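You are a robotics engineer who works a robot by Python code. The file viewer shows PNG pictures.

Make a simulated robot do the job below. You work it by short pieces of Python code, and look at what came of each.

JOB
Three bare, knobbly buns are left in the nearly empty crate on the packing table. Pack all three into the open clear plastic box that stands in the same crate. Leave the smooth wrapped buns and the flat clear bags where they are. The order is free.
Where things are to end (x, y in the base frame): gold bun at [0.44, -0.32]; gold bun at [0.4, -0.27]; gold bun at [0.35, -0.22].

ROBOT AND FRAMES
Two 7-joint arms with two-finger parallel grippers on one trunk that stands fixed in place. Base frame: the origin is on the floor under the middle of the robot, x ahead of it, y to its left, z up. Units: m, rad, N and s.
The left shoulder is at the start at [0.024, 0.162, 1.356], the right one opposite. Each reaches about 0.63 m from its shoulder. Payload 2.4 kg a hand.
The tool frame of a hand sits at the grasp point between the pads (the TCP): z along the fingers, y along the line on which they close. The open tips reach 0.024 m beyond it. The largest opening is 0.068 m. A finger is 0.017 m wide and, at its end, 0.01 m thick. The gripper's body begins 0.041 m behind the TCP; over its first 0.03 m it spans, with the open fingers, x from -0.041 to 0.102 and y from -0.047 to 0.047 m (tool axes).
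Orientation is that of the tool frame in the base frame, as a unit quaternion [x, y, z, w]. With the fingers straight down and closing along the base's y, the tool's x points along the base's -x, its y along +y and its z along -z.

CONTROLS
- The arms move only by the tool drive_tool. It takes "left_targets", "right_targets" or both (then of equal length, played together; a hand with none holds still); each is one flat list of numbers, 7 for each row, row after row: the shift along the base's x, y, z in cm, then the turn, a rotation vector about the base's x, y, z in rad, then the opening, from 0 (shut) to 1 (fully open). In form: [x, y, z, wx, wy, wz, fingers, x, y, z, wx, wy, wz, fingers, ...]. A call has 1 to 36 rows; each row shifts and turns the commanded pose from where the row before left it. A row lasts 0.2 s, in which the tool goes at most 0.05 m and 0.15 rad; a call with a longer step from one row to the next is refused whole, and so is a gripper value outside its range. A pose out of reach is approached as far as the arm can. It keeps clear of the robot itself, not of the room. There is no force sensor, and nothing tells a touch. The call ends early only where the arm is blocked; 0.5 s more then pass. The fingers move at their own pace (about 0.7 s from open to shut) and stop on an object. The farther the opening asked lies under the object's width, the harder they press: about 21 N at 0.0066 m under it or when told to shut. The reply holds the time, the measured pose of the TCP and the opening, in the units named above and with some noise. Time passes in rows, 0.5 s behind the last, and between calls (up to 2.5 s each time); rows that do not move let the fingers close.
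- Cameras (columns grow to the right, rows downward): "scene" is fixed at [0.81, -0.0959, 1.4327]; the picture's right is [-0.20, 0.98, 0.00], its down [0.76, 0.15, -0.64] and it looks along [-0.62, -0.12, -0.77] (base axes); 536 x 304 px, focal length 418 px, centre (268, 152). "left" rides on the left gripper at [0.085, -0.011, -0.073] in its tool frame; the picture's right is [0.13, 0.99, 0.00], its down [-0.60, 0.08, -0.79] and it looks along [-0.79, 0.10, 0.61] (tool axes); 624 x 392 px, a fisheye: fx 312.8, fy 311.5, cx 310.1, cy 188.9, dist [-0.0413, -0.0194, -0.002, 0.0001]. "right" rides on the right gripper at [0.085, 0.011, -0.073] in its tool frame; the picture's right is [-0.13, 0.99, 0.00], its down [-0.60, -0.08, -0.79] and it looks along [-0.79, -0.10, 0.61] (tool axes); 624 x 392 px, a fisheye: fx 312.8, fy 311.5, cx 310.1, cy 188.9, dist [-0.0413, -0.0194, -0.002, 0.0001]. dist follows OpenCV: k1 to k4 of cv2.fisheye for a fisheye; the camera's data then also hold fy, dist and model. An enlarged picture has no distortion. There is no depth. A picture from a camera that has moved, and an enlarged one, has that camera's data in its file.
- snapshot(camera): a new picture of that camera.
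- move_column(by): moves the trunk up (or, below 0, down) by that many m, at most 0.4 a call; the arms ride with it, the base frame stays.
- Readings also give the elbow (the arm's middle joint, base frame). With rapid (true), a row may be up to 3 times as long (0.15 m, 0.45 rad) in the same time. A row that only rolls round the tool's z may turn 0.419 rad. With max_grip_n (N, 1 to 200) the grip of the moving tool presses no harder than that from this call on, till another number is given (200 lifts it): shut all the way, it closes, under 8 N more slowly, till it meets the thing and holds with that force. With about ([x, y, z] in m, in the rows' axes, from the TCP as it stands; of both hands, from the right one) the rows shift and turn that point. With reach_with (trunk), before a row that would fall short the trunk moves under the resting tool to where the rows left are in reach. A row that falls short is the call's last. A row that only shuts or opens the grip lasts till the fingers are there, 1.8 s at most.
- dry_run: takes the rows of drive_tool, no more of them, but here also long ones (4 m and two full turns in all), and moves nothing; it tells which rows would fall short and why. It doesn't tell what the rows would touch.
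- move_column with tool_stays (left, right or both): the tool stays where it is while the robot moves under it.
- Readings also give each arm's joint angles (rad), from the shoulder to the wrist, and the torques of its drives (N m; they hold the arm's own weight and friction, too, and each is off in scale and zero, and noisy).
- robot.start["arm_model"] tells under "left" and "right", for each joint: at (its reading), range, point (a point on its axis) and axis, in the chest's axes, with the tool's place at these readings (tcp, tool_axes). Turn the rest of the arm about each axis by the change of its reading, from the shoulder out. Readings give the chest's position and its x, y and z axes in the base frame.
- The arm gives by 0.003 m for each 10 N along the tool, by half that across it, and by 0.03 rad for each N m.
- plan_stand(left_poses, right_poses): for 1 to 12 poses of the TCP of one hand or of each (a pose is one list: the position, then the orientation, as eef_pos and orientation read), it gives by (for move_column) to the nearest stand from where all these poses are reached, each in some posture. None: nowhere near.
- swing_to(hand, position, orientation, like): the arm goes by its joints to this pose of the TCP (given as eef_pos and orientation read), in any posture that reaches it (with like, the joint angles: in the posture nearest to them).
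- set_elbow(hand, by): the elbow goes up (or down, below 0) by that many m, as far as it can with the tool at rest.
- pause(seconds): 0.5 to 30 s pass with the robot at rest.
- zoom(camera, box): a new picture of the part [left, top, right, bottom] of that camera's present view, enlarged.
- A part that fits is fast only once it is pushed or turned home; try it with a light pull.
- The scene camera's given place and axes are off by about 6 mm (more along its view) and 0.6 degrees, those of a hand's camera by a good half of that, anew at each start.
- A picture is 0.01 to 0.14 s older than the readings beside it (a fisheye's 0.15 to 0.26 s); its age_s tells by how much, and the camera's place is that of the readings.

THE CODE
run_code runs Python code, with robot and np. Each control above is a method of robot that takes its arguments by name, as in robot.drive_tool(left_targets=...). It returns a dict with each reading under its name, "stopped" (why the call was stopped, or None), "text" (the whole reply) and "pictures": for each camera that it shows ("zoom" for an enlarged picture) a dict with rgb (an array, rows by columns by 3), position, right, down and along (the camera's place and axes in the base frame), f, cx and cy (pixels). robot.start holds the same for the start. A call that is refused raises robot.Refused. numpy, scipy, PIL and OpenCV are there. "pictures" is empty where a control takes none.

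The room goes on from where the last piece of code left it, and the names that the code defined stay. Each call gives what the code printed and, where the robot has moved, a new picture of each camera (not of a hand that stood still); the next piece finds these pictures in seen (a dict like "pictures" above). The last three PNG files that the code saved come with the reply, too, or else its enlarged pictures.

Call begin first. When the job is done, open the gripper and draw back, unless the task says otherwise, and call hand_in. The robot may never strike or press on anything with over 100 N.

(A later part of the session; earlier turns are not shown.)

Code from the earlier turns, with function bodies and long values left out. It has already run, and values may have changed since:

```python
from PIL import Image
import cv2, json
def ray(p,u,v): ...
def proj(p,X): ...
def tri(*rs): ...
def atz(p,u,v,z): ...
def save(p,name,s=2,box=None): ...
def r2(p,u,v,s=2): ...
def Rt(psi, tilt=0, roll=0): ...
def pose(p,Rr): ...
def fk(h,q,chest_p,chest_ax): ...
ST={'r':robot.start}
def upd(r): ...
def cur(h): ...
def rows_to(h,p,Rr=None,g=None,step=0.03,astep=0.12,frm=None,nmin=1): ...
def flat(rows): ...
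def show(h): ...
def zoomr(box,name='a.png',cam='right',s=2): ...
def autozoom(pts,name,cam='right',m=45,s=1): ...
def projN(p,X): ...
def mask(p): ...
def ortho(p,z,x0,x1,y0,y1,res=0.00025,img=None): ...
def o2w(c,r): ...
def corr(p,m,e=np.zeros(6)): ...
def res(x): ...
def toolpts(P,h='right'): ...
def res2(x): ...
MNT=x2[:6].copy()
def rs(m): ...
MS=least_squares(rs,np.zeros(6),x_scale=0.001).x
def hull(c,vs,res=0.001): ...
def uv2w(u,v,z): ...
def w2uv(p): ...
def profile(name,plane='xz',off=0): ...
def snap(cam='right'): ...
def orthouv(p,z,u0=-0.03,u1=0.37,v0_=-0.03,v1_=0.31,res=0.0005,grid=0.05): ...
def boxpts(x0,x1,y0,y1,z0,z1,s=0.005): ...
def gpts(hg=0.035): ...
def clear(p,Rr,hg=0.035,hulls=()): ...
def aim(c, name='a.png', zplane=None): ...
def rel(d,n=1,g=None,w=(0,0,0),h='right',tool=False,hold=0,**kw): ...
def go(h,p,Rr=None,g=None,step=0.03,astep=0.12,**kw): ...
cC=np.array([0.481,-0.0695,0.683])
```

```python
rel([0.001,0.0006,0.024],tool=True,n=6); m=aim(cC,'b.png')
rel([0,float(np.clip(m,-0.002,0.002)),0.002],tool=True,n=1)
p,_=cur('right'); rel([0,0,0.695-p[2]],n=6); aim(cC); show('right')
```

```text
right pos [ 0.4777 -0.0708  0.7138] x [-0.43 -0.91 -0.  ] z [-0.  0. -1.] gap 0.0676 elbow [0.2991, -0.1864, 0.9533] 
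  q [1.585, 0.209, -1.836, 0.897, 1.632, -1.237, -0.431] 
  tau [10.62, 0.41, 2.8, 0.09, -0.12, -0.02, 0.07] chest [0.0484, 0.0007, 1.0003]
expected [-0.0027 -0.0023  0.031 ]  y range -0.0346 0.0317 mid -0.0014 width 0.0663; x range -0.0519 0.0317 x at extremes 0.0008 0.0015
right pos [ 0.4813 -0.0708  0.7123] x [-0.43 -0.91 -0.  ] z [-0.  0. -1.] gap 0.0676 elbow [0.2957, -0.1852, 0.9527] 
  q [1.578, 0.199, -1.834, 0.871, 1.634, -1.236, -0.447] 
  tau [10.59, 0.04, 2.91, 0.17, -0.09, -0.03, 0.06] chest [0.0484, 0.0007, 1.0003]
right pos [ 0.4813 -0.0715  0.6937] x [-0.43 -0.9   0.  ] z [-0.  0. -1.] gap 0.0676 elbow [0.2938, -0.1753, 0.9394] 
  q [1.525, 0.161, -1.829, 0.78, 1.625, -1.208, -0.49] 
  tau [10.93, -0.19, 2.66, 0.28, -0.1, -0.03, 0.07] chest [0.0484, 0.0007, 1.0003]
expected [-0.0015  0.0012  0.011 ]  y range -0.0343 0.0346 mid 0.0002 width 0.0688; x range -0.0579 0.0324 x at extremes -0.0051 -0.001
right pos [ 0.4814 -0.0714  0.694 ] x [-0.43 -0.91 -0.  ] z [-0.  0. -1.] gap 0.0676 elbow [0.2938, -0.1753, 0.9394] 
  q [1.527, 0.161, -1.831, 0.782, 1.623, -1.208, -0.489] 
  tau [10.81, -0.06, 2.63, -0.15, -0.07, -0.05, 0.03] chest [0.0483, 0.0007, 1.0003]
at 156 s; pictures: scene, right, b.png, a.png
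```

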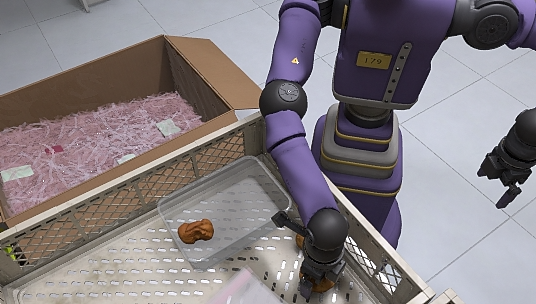

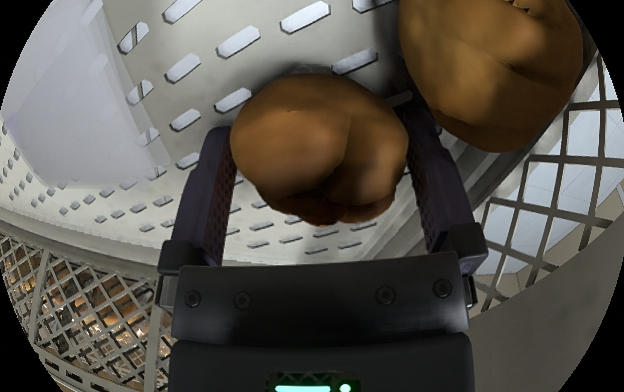

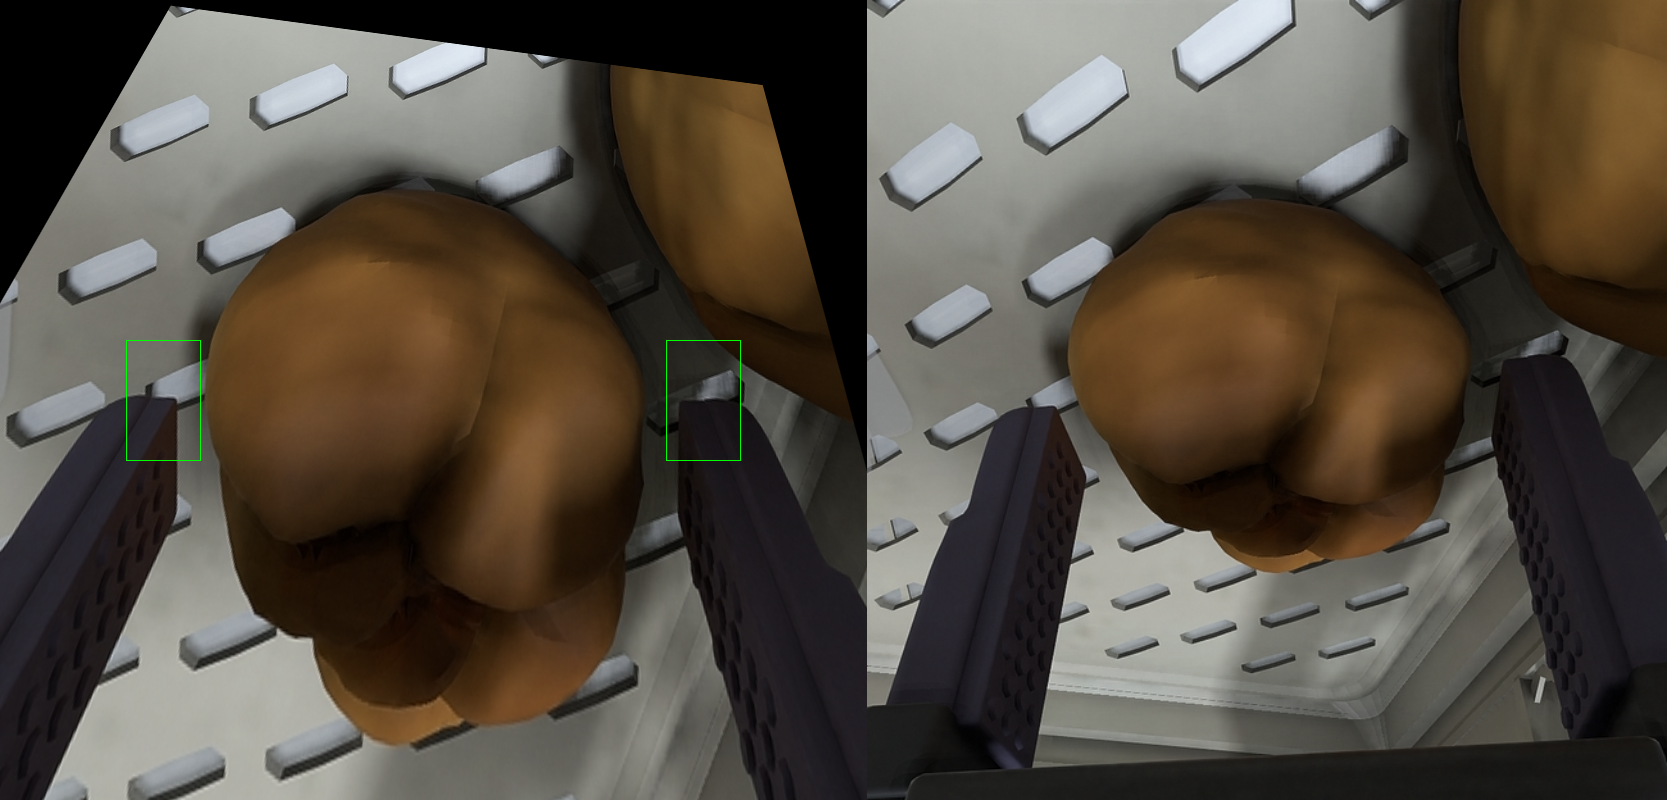

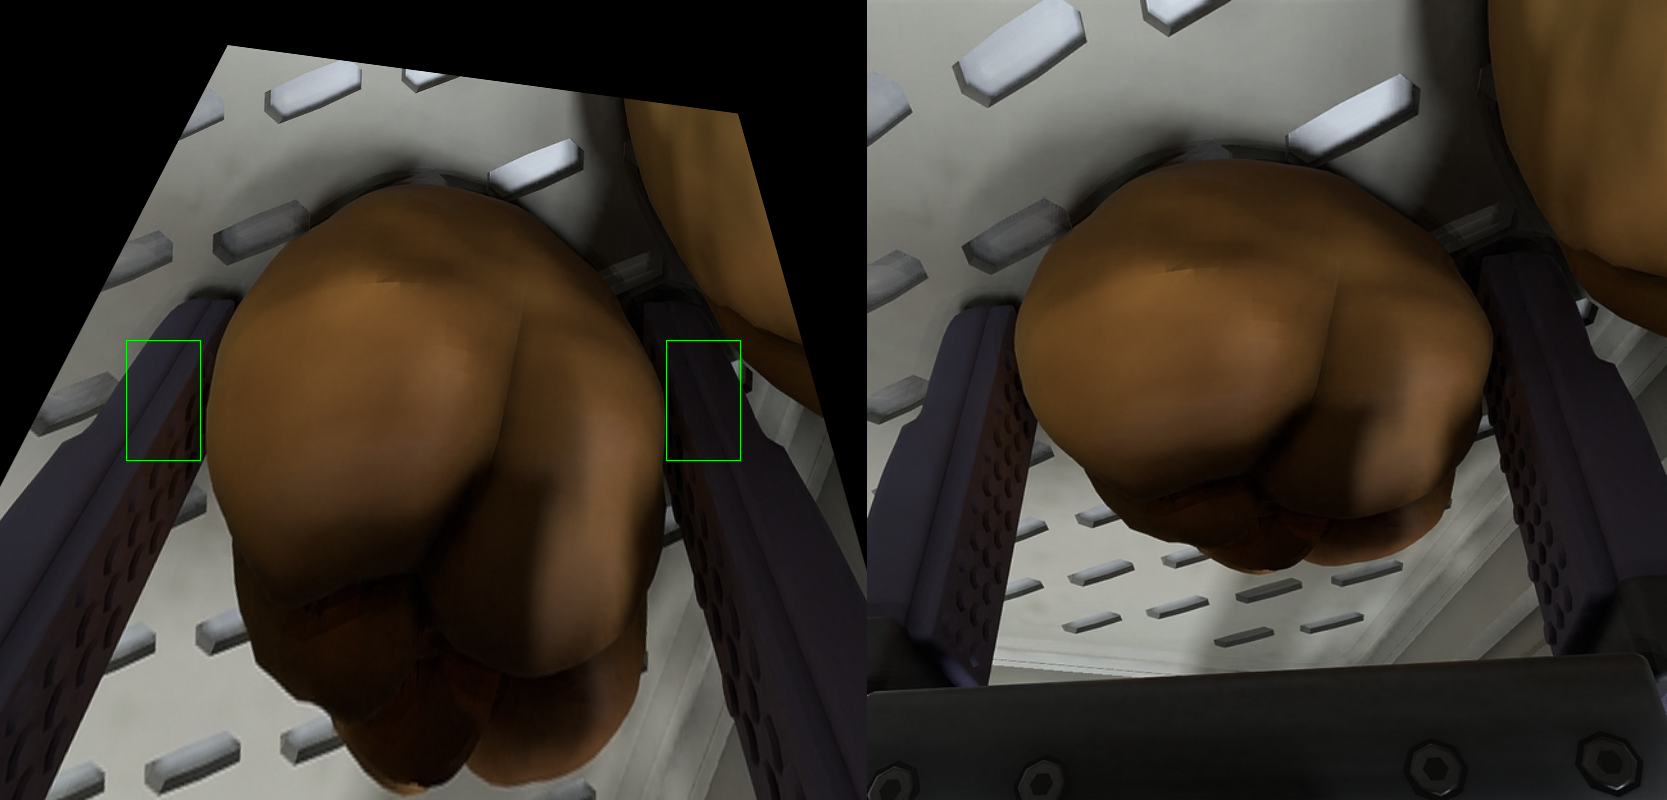

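```python
def hz(): return robot.zoom(camera='right',box=[200,30,440,270])['pictures']['zoom']['rgb']
rel([0,0,0],g=0.84,hold=3,max_grip_n=2); upd(robot.pause(seconds=1)); show('right')
q1=hz()
rel([0,0,0.012],n=4,hold=2); upd(robot.pause(seconds=1))
q2=hz()
Image.fromarray(np.hstack([q1,q2])).save('a.png'); show('right')
```

```text
right pos [ 0.4798 -0.0716  0.6944] x [-0.43 -0.9   0.  ] z [-0. -0. -1.] gap 0.0571 elbow [0.2971, -0.1774, 0.9377] 
  q [1.529, 0.162, -1.831, 0.792, 1.62, -1.21, -0.482] 
  tau [10.39, -0.34, 2.79, -0.11, -0.08, -0.06, 0.01] chest [0.0483, 0.0007, 1.0003]
right pos [ 0.4798 -0.0716  0.6943] x [-0.43 -0.9   0.  ] z [-0. -0. -1.] gap 0.0571 elbow [0.2971, -0.1774, 0.9377] 
  q [1.529, 0.162, -1.831, 0.792, 1.62, -1.211, -0.482] 
  tau [10.79, -0.01, 2.85, -0.06, -0.06, -0.04, 0.04] chest [0.0483, 0.0007, 1.0003]
right pos [ 0.4812 -0.0713  0.7054] x [-0.43 -0.9   0.  ] z [-0. -0. -1.] gap 0.0567 elbow [0.2965, -0.1837, 0.9532] 
  q [1.59, 0.183, -1.897, 0.853, 1.686, -1.203, -0.454] 
  tau [10.44, -0.32, 3.01, -0.27, -0.09, -0.05, 0.03] chest [0.0491, 0.0018, 0.9997]
right pos [ 0.4812 -0.0713  0.7054] x [-0.43 -0.9   0.  ] z [-0. -0. -1.] gap 0.0567 elbow [0.2965, -0.1837, 0.9532] 
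  q [1.59, 0.183, -1.897, 0.855, 1.686, -1.203, -0.454] 
  tau [10.87, 0.07, 2.84, -0.17, -0.07, -0.05, 0.01] chest [0.0491, 0.0018, 0.9998]
at 161 s; pictures: scene, right, a.png
```

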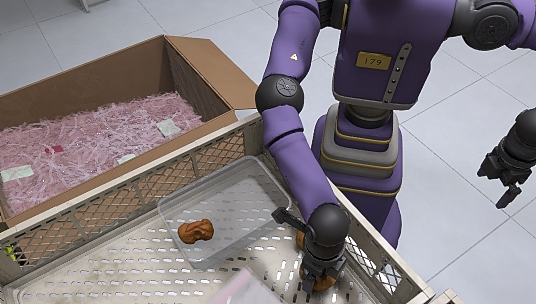

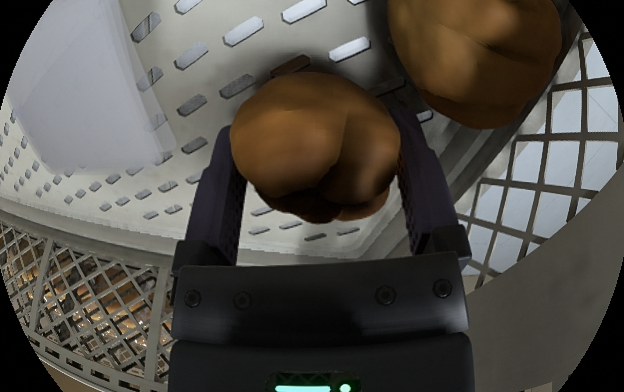

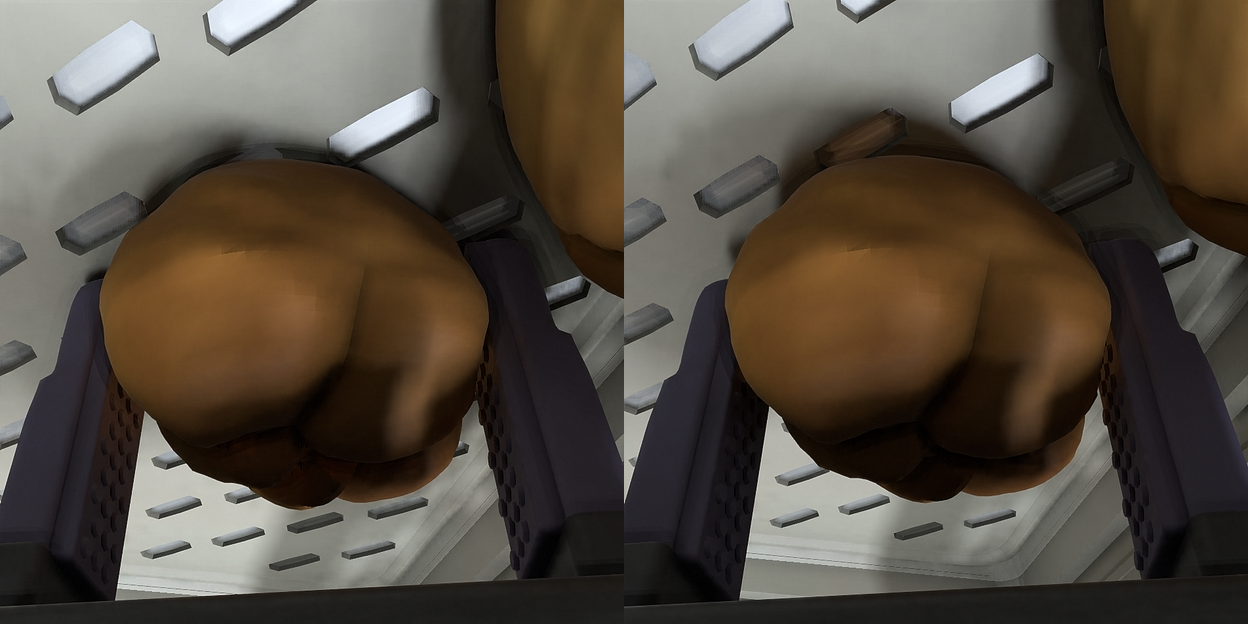

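```python
def flow(a,b,box=(170,200,430,440)):
    g=lambda i:cv2.GaussianBlur(i.astype(np.float32).mean(-1)[box[1]:box[3],box[0]:box[2]],(0,0),2)
    W=np.eye(2,3,dtype=np.float32)
    try: cc,W=cv2.findTransformECC(g(a),g(b),W,cv2.MOTION_TRANSLATION); return W[:,2].round(1),round(cc,3)
    except Exception as e: return 'fail'
print('lift',flow(q1,q2))
upd(robot.pause(seconds=5)); q3=hz(); print('5 s',flow(q2,q3))
rel([0,0,0.012],n=3,hold=2); q4=hz(); print('lift2',flow(q3,q4))
```

```text
lift (array([-2.2, -4.1], dtype=float32), 0.992)
5 s (array([-0.5, -0.8], dtype=float32), 0.996)
right pos [ 0.481  -0.0701  0.7186] x [-0.43 -0.9   0.  ] z [-0. -0. -1.] gap 0.0567 elbow [0.2989, -0.1881, 0.958] 
  q [1.62, 0.201, -1.887, 0.897, 1.686, -1.227, -0.433] 
  tau [10.33, 0.6, 2.96, -0.14, -0.06, -0.01, 0.02] chest [0.0491, 0.0018, 0.9997]
lift2 (array([1.2, 2.1], dtype=float32), 0.995)
at 167 s; pictures: scene, right, 245_zoom.png, 247_zoom.png
```

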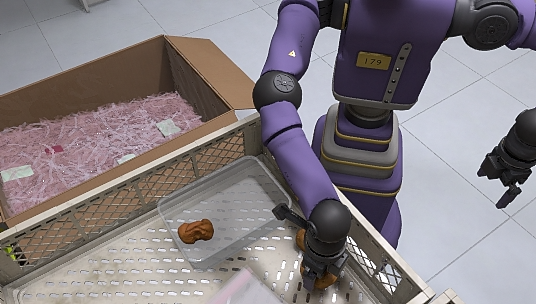

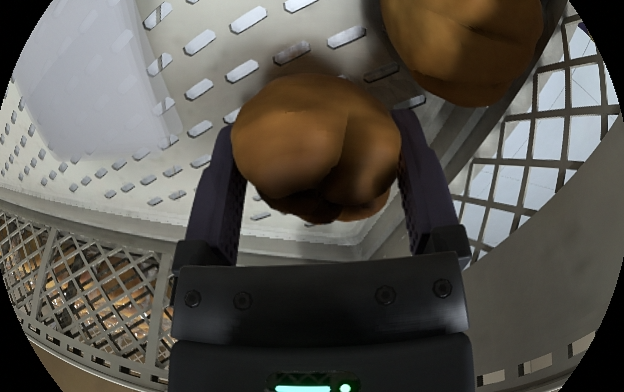

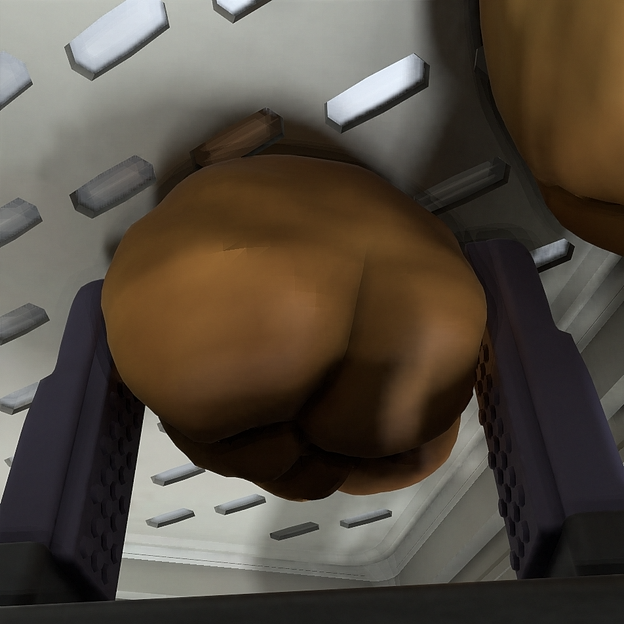

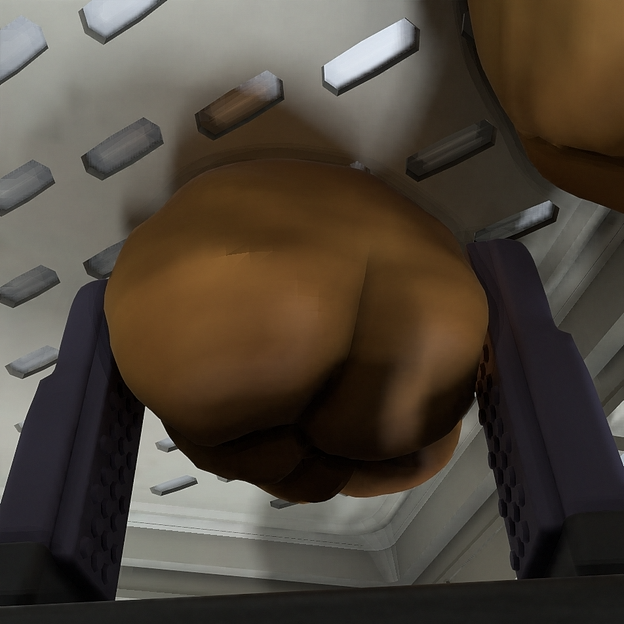

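```python
sA=corr(robot.zoom(camera='scene',box=[150,150,300,280])['pictures']['zoom'],MS)
Image.fromarray(orthouv(sA,0.686,u0=0,u1=0.22,v0_=0.02,v1_=0.30,res=0.0004,grid=0.02)).save('a.png')
go('right',[0.478,-0.075,0.79],Rt(245),step=0.01)
q5=hz(); print(flow(q4,q5))
tC=uv2w(0.101,0.153,0.697); print(tC,clear(tC,Rt(315)))
go('right',[tC[0],tC[1],0.79],Rt(315),step=0.012,astep=0.07)
print(flow(q4,hz()))
```

```text
right pos [ 0.4779 -0.0762  0.7888] x [-0.42 -0.91  0.  ] z [-0. -0. -1.] gap 0.0567 elbow [0.2973, -0.2067, 1.0016] 
  q [1.759, 0.293, -1.824, 1.068, 1.702, -1.363, -0.379] 
  tau [10.72, -0.06, 3.44, -0.23, -0.07, -0.06, 0.03] chest [0.0477, 0.0016, 1.006]
(array([-4.6, -1.4], dtype=float32), 0.985)
[ 0.39160512 -0.26676955  0.697     ] {'fing': 'w54 b26 f6', 'mount': 'w53 b25 f56', 'rail': 'w64 b36 f71', 'motor': 'w83 b55 f71', 'wrist': 'w65 b56 f115', 'cam': 'w70 b23 f96'}
right pos [ 0.3933 -0.2671  0.7919] x [ 0.71 -0.71 -0.01] z [-0.01  0.   -1.  ] gap 0.0567 elbow [0.1951, -0.3622, 1.0076] 
  q [1.826, 1.089, -1.871, 1.67, 1.593, -1.342, -1.784] 
  tau [7.66, -0.01, 4.22, 0.16, -0.08, -0.03, 0.01] chest [0.0462, -0.0004, 1.0087]
(array([-18. , -14.3], dtype=float32), 0.851)
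at 175 s; pictures: scene, right, a.png
```

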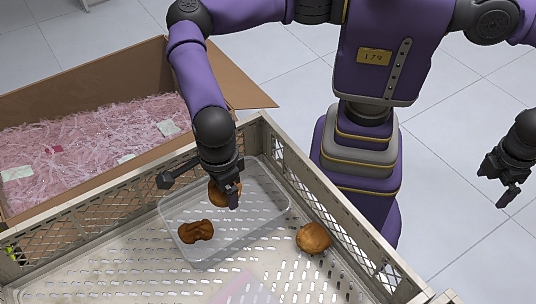

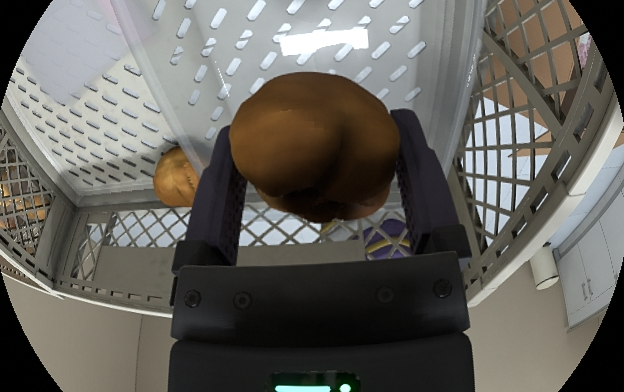

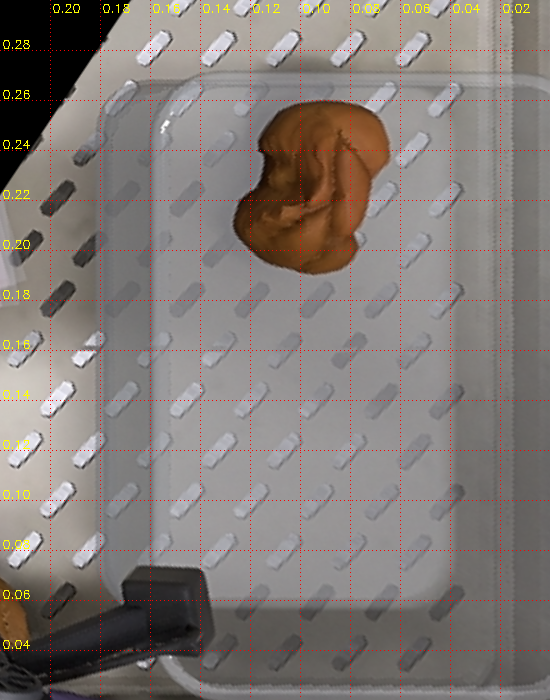

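```python
tC=uv2w(0.105,0.155,0.697); print(tC)
go('right',[tC[0],tC[1],0.745],Rt(315),step=0.01)
go('right',[tC[0],tC[1],0.712],Rt(315),step=0.007); q6=hz()
go('right',[tC[0],tC[1],0.6975],Rt(315),step=0.003); q7=hz()
Image.fromarray(np.hstack([q6,q7])).save('a.png'); print(w2uv(cur('right')[0]))
```

```text
[ 0.39584776 -0.26535534  0.697     ]
right pos [ 0.3938 -0.266   0.7441] x [ 0.71 -0.71  0.  ] z [ 0. -0. -1.] gap 0.0567 elbow [0.2026, -0.3564, 0.9893] 
  q [1.695, 1.042, -1.895, 1.613, 1.524, -1.206, -1.773] 
  tau [7.76, 0.33, 3.95, 0.33, -0.1, -0.02, 0.02] chest [0.0462, -0.0004, 1.0087]
right pos [ 0.3961 -0.2648  0.7132] x [ 0.71 -0.71  0.  ] z [ 0. -0. -1.] gap 0.0567 elbow [0.2152, -0.3518, 0.9784] 
  q [1.677, 0.997, -1.983, 1.553, 1.532, -1.101, -1.782] 
  tau [7.91, 0.49, 3.77, 0.25, -0.1, -0.04, 0.02] chest [0.0479, 0.0007, 1.0038]
right pos [ 0.3954 -0.2646  0.6969] x [ 0.71 -0.71 -0.01] z [-0.  0. -1.] gap 0.0567 elbow [0.2166, -0.3451, 0.9734] 
  q [1.628, 0.972, -1.979, 1.506, 1.536, -1.059, -1.799] 
  tau [7.95, 0.57, 3.79, 0.11, -0.05, -0.03, 0.02] chest [0.0479, 0.0007, 1.0038]
[0.1052 0.1541]
at 181 s; pictures: scene, right, a.png
```

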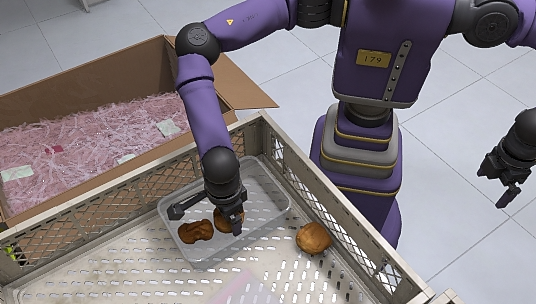

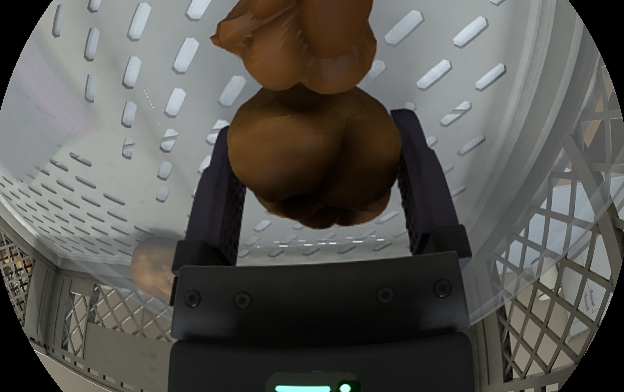

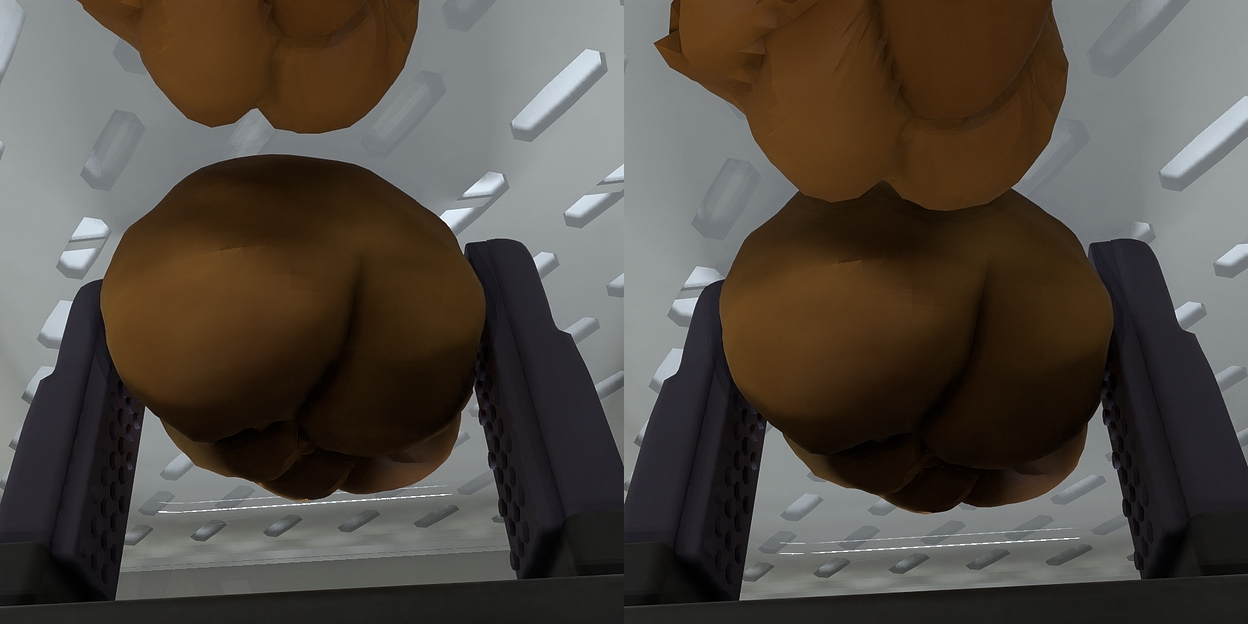

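```python
rel([0,0,0],g=1.0,hold=4); upd(robot.pause(seconds=0.5)); assert ST['r']['right_finger_gap']>0.066
rel([0,0,0.04],n=7); rel([0,0,0.08],n=5,hold=1); upd(robot.pause(seconds=0.5))
go('right',uv2w(0.239,0.085,0.84),Rt(315,10))
cB=uv2w(0.239,0.036,0.685)
bb1=autozoom([cB],'a.png',m=80)
sA=corr(robot.zoom(camera='scene',box=[150,150,350,290])['pictures']['zoom'],MS)
Image.fromarray(np.hstack([orthouv(sA,0.686,u0=0,u1=0.32,v0_=-0.02,v1_=0.30,res=0.0004,grid=0.02),orthouv(corr(bb1,MNT),0.686,u0=0.15,u1=0.31,v0_=-0.03,v1_=0.13,res=0.0002,grid=0.02)[:800]])).save('b.png')
```

```text
right pos [ 0.3956 -0.2649  0.6971] x [ 0.71 -0.71 -0.01] z [-0.  0. -1.] gap 0.0675 elbow [0.2166, -0.3451, 0.9734] 
  q [1.628, 0.97, -1.979, 1.504, 1.538, -1.061, -1.803] 
  tau [8.03, 0.86, 3.57, 0.1, -0.08, -0.02, 0.02] chest [0.0479, 0.0007, 1.0038]
right pos [ 0.3956 -0.2659  0.7362] x [ 0.71 -0.71 -0.01] z [-0.  0. -1.] gap 0.0675 elbow [0.2055, -0.3537, 0.9877] 
  q [1.723, 1.031, -1.941, 1.595, 1.553, -1.178, -1.787] 
  tau [8.07, -0.19, 3.92, -0.04, 0.0, -0.07, 0.0] chest [0.0478, 0.0007, 1.0038]
right pos [ 0.3953 -0.2657  0.8177] x [ 0.71 -0.71 -0.01] z [-0.  0. -1.] gap 0.0675 elbow [0.1941, -0.361, 1.0172] 
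  q [1.909, 1.089, -1.873, 1.674, 1.637, -1.407, -1.789] 
  tau [7.47, -1.36, 4.25, -0.2, -0.05, -0.06, -0.02] chest [0.0465, 0.0001, 1.0068]
right pos [ 0.4433 -0.1217  0.8375] x [ 0.69 -0.7   0.18] z [ 0.13 -0.13 -0.98] gap 0.0675 elbow [0.2746, -0.2668, 1.0345] 
  q [1.92, 0.562, -1.834, 1.578, 1.541, -1.438, -1.344] 
  tau [9.73, -0.29, 4.12, -0.17, -0.21, -0.07, 0.05] chest [0.0468, -0.0005, 1.0083]
at 189 s; pictures: scene, right, a.png, b.png
```

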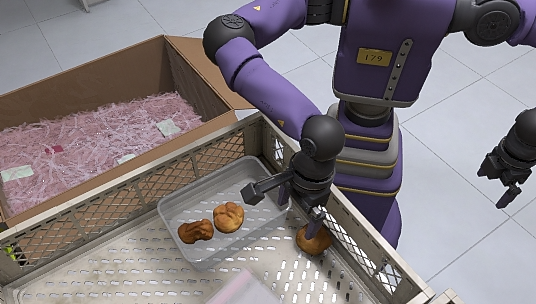

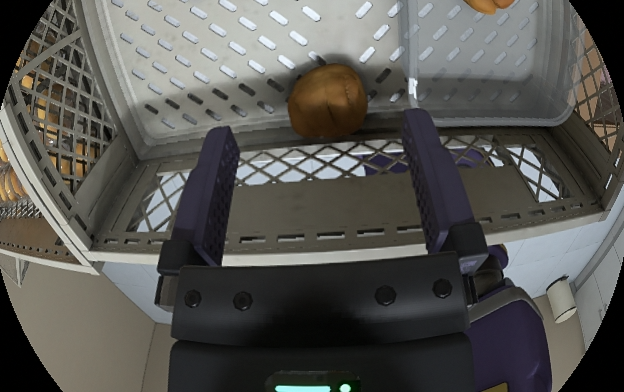

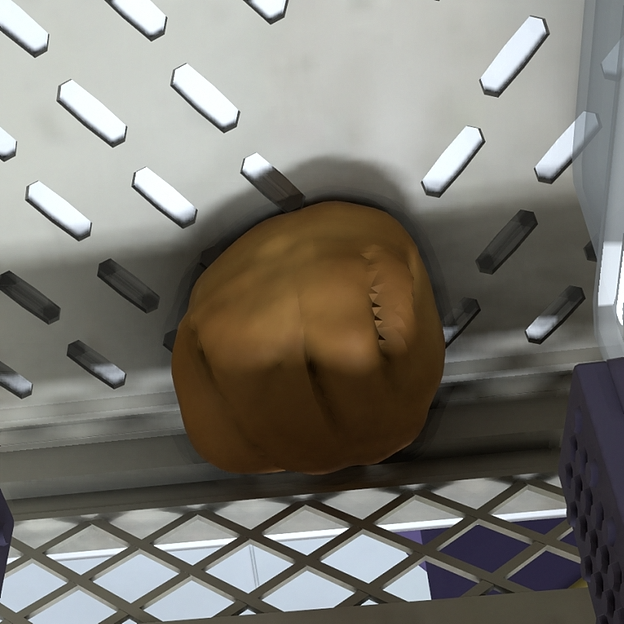

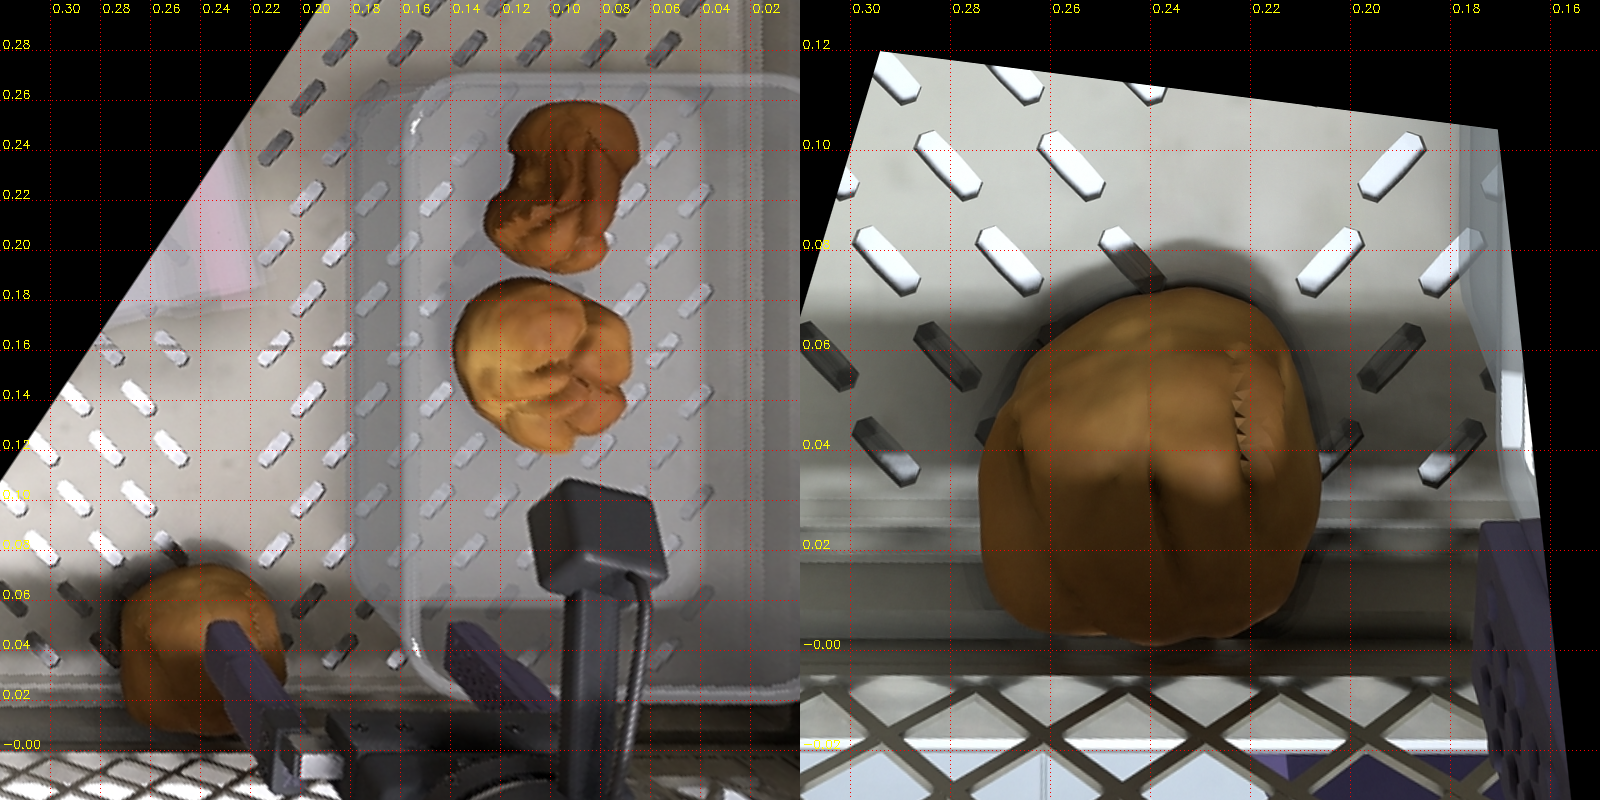

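```python
RB=Rt(315,-16); gB=uv2w(0.240,0.040,0.697); zB=RB.as_matrix()[:,2]
for d in (0,0.02,0.045,0.08,0.12): print(d,clear(gB-d*zB,RB))
go('right',gB-0.14*zB,RB)
print(robot.dry_run(right_targets=flat(rows_to('right',gB,RB)))['text'])
go('right',gB-0.08*zB,RB,step=0.015)
go('right',gB-0.046*zB,RB,step=0.008); cB=uv2w(0.240,0.036,0.686); aim(cB); print(w2uv(cur('right')[0]))
```

```text
0 {'fing': 'w21 b8 f4', 'mount': 'w33 b6 f51', 'rail': 'w29 b17 f63', 'motor': 'w9 b44 f74', 'wrist': 'w27 b40 f101', 'cam': 'w95 b23 f62'}
0.02 {'fing': 'w27 b8 f23', 'mount': 'w39 b6 f70', 'rail': 'w34 b20 f82', 'motor': 'w15 b47 f94', 'wrist': 'w32 b57 f121', 'cam': 'w100 b25 f81'}
0.045 {'fing': 'w34 b8 f47', 'mount': 'w46 b23 f95', 'rail': 'w41 b38 f106', 'motor': 'w22 b60 f118', 'wrist': 'w45 b80 f145', 'cam': 'w107 b40 f105'}
0.08 {'fing': 'w43 b11 f81', 'mount': 'w55 b56 f128', 'rail': 'w51 b69 f140', 'motor': 'w35 b87 f151', 'wrist': 'w74 b112 f178', 'cam': 'w122 b70 f139'}
0.12 {'fing': 'w54 b47 f119', 'mount': 'w73 b94 f167', 'rail': 'w78 b107 f179', 'motor': 'w68 b122 f190', 'wrist': 'w111 b149 f217', 'cam': 'w148 b107 f177'}
right pos [ 0.4373 -0.1155  0.8314] x [ 0.68 -0.68 -0.28] z [-0.19  0.2  -0.96] gap 0.0675 elbow [0.2758, -0.2694, 1.0077] 
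  q [1.775, 0.567, -1.677, 1.26, 1.902, -1.517, -1.686] 
  tau [10.5, 0.57, 3.99, 0.16, 0.08, -0.05, 0.03] chest [0.047, -0.0006, 1.0083]
every row is in reach
right pos [ 0.4245 -0.103   0.7758] x [ 0.68 -0.68 -0.27] z [-0.19  0.19 -0.96] gap 0.0675 elbow [0.2763, -0.2637, 0.985] 
  q [1.658, 0.555, -1.73, 1.302, 1.84, -1.368, -1.662] 
  tau [10.18, 0.58, 3.86, 0.28, 0.12, -0.03, 0.03] chest [0.0458, 0.0009, 1.0094]
right pos [ 0.4183 -0.0976  0.7402] x [ 0.68 -0.68 -0.27] z [-0.19  0.19 -0.96] gap 0.0675 elbow [0.277, -0.2609, 0.9674] 
  q [1.574, 0.529, -1.742, 1.281, 1.791, -1.295, -1.662] 
  tau [9.84, 0.64, 3.86, 0.31, 0.1, -0.04, 0.03] chest [0.0458, 0.001, 1.0094]
expected [-0.0008 -0.0005  0.0566]  y range -0.0347 0.0353 mid 0.0003 width 0.0700; x range -0.0381 0.0351 x at extremes -0.0049 -0.0001
[0.2395 0.0523]
at 195 s; pictures: scene, right, a.png
```

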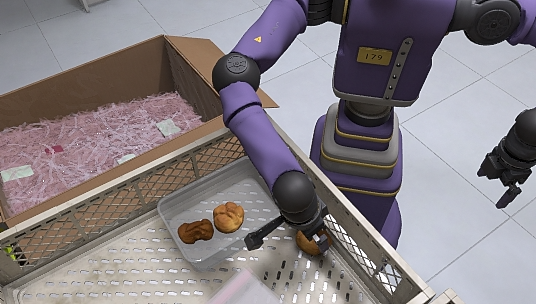

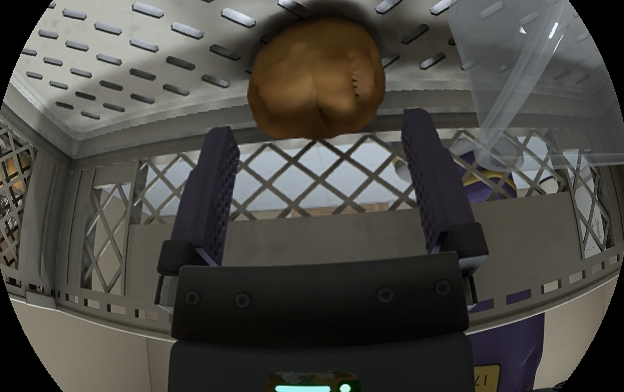

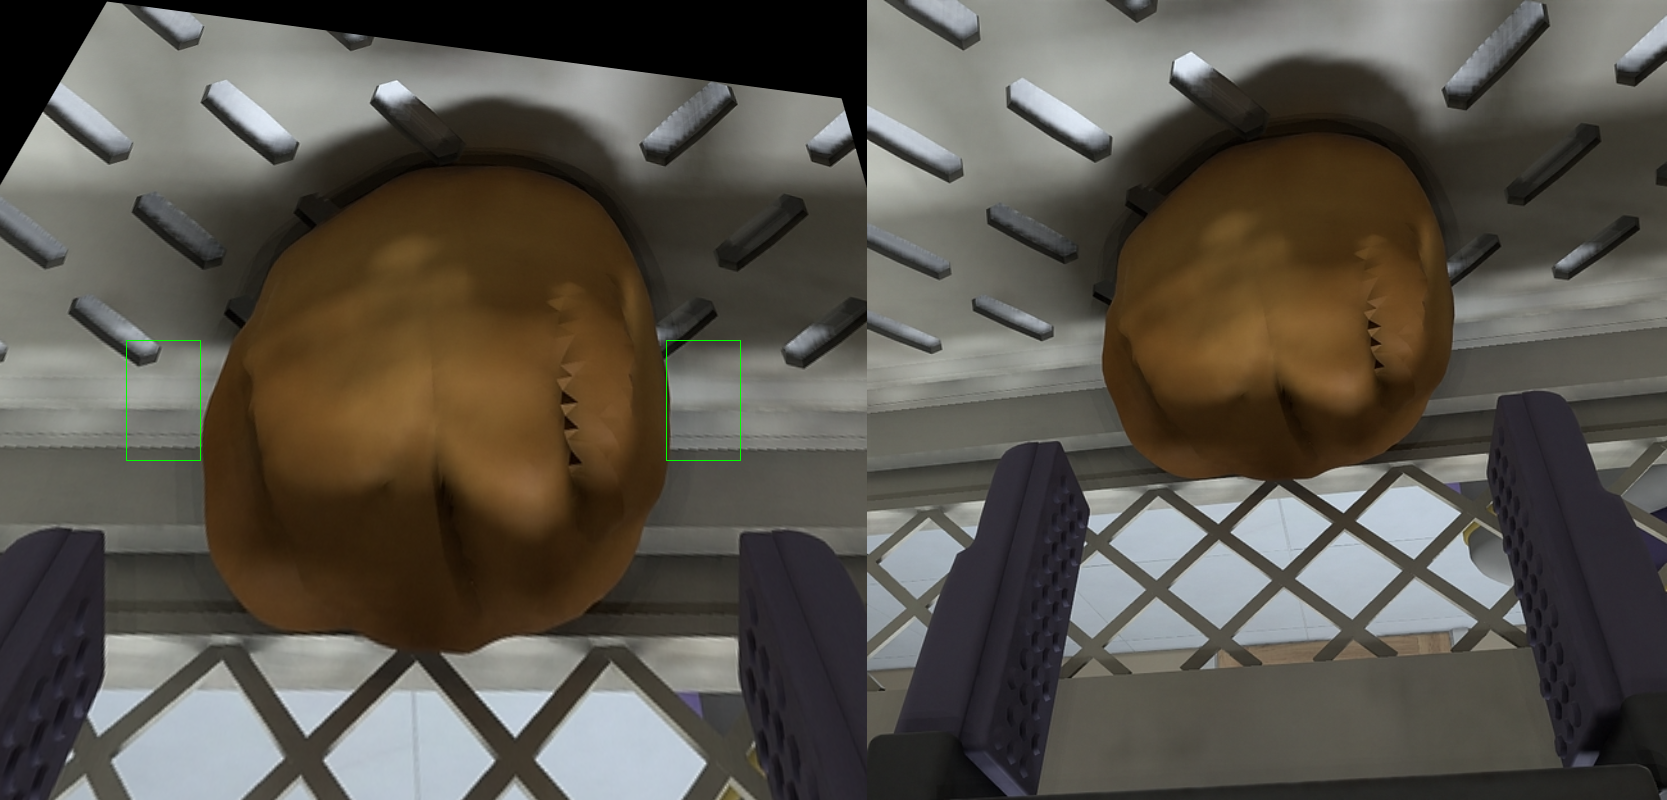

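```python
rel([0,0,0],g=0.93,hold=1,max_grip_n=3); rel([0,0,0],g=1.0,hold=2,max_grip_n=200)
rel([0.001,0,0.017],tool=True,n=6); m=aim(cB); show('right'); print(w2uv(cur('right')[0]))
```

```text
right pos [ 0.4192 -0.0975  0.7402] x [ 0.68 -0.68 -0.28] z [-0.2   0.2  -0.96] gap 0.0624 elbow [0.2756, -0.2597, 0.9648] 
  q [1.574, 0.525, -1.742, 1.278, 1.792, -1.3, -1.662] 
  tau [9.8, 0.45, 3.69, 0.56, 0.1, -0.04, 0.04] chest [0.0458, 0.001, 1.0094]
right pos [ 0.4179 -0.0977  0.7392] x [ 0.68 -0.68 -0.28] z [-0.2   0.19 -0.96] gap 0.0678 elbow [0.2756, -0.2597, 0.9648] 
  q [1.574, 0.525, -1.744, 1.278, 1.791, -1.299, -1.66] 
  tau [9.83, 0.33, 3.78, 0.45, 0.1, -0.06, 0.04] chest [0.0458, 0.001, 1.0094]
right pos [ 0.4153 -0.0957  0.7228] x [ 0.68 -0.68 -0.28] z [-0.2   0.19 -0.96] gap 0.0678 elbow [0.2756, -0.2571, 0.9553] 
  q [1.531, 0.508, -1.749, 1.253, 1.77, -1.265, -1.669] 
  tau [9.74, 0.88, 3.87, 0.63, 0.09, -0.04, 0.05] chest [0.0458, 0.001, 1.0094]
expected [-0.0021 -0.0013  0.0391]  y range -0.0371 0.0338 mid -0.0016 width 0.0709; x range -0.0430 0.0342 x at extremes -0.0097 -0.006
right pos [ 0.4154 -0.0957  0.723 ] x [ 0.68 -0.68 -0.28] z [-0.2   0.19 -0.96] gap 0.0678 elbow [0.2756, -0.2571, 0.9553] 
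  q [1.531, 0.508, -1.747, 1.253, 1.77, -1.265, -1.669] 
  tau [9.78, 0.47, 3.65, 0.46, 0.12, -0.06, 0.03] chest [0.0458, 0.001, 1.0094]
[0.2388 0.0489]
at 199 s; pictures: scene, right, a.png
```

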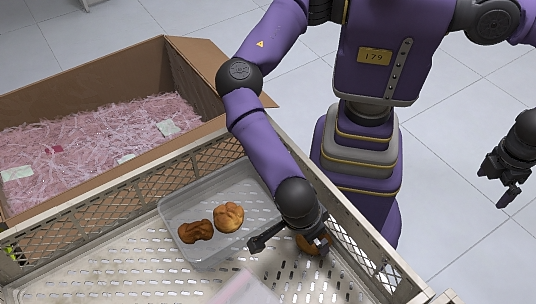

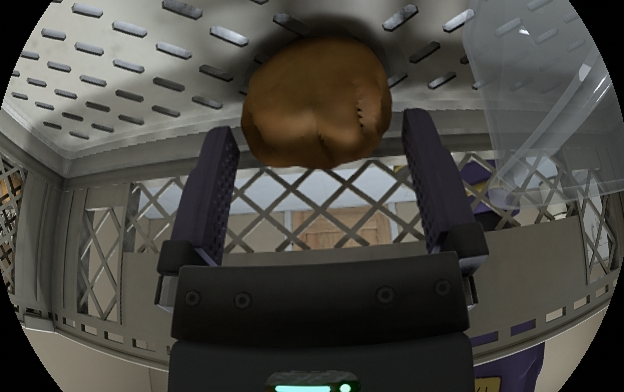

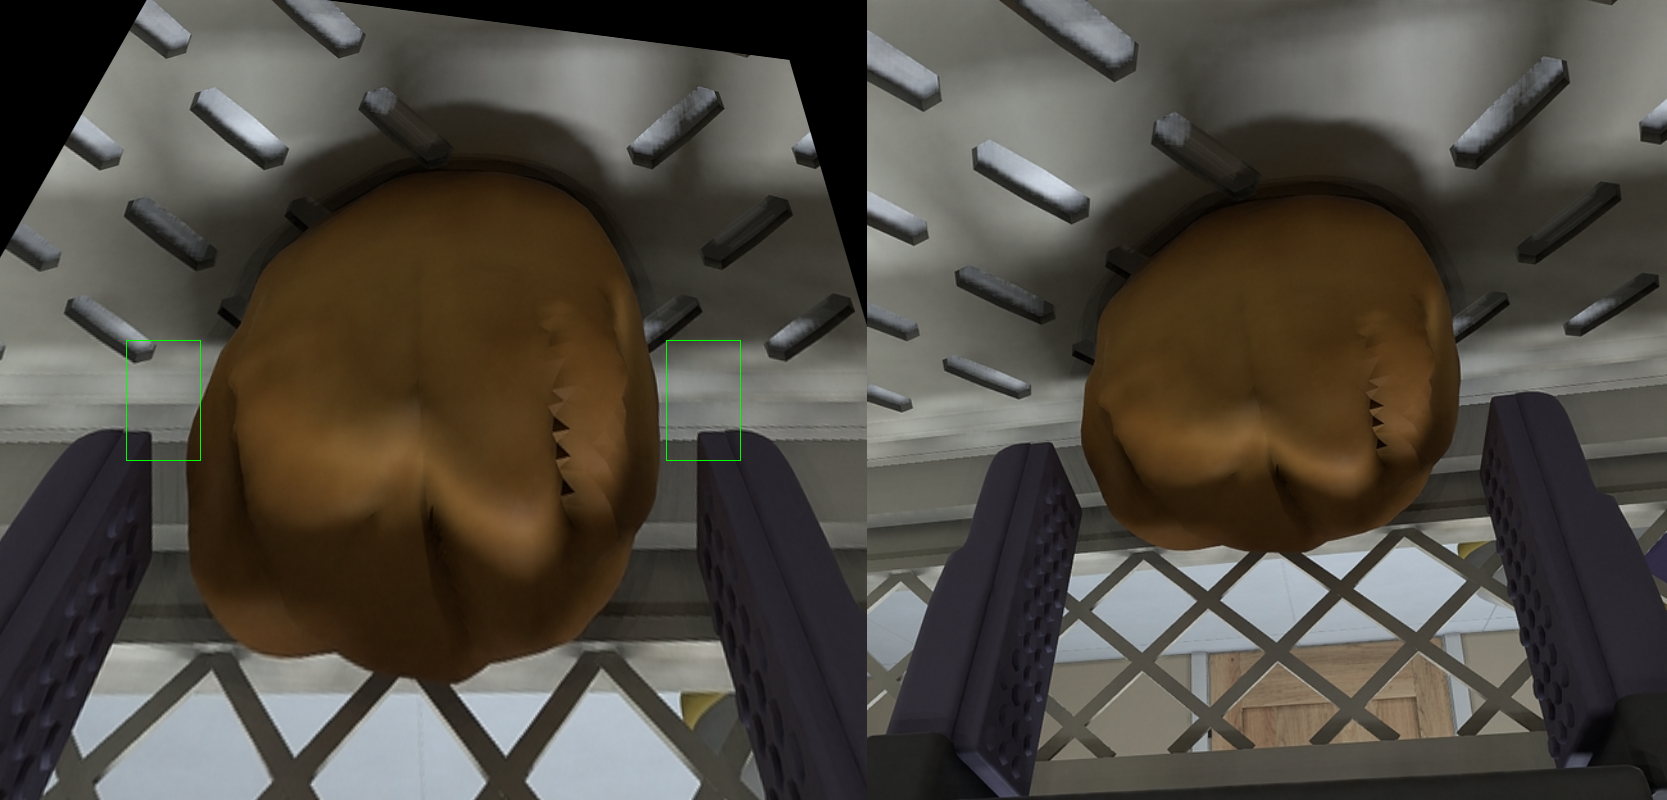

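```python
rel([0,-0.001,0.004],tool=True,n=2)
rel([0,0,0.010],tool=True,n=5); aim(cB); show('right'); print(w2uv(cur('right')[0]))
```

```text
right pos [ 0.4155 -0.0953  0.7183] x [ 0.68 -0.68 -0.28] z [-0.2   0.19 -0.96] gap 0.0678 elbow [0.2791, -0.2558, 0.959] 
  q [1.571, 0.504, -1.808, 1.264, 1.812, -1.232, -1.667] 
  tau [9.36, 0.58, 4.45, -0.05, 0.01, -0.14, 0.02] chest [0.0465, 0.0007, 1.0045]
right pos [ 0.4148 -0.0912  0.7109] x [ 0.68 -0.68 -0.28] z [-0.2   0.2  -0.96] gap 0.0678 elbow [0.279, -0.2514, 0.9517] 
  q [1.548, 0.492, -1.81, 1.251, 1.801, -1.215, -1.669] 
  tau [9.49, -0.06, 3.6, 0.54, 0.09, -0.08, 0.08] chest [0.0467, 0.0007, 1.0046]
expected [-0.0019  0.0014  0.0265]  y range -0.0355 0.0346 mid -0.0004 width 0.0700; x range -0.0469 0.0338 x at extremes -0.022 0.0044
right pos [ 0.4147 -0.0912  0.7109] x [ 0.68 -0.68 -0.28] z [-0.2   0.19 -0.96] gap 0.0678 elbow [0.279, -0.2514, 0.9517] 
  q [1.548, 0.492, -1.81, 1.251, 1.801, -1.215, -1.669] 
  tau [9.72, 0.58, 3.77, 0.49, 0.12, -0.05, 0.02] chest [0.0467, 0.0007, 1.0046]
[0.2415 0.0452]
at 202 s; pictures: scene, right, a.png
```

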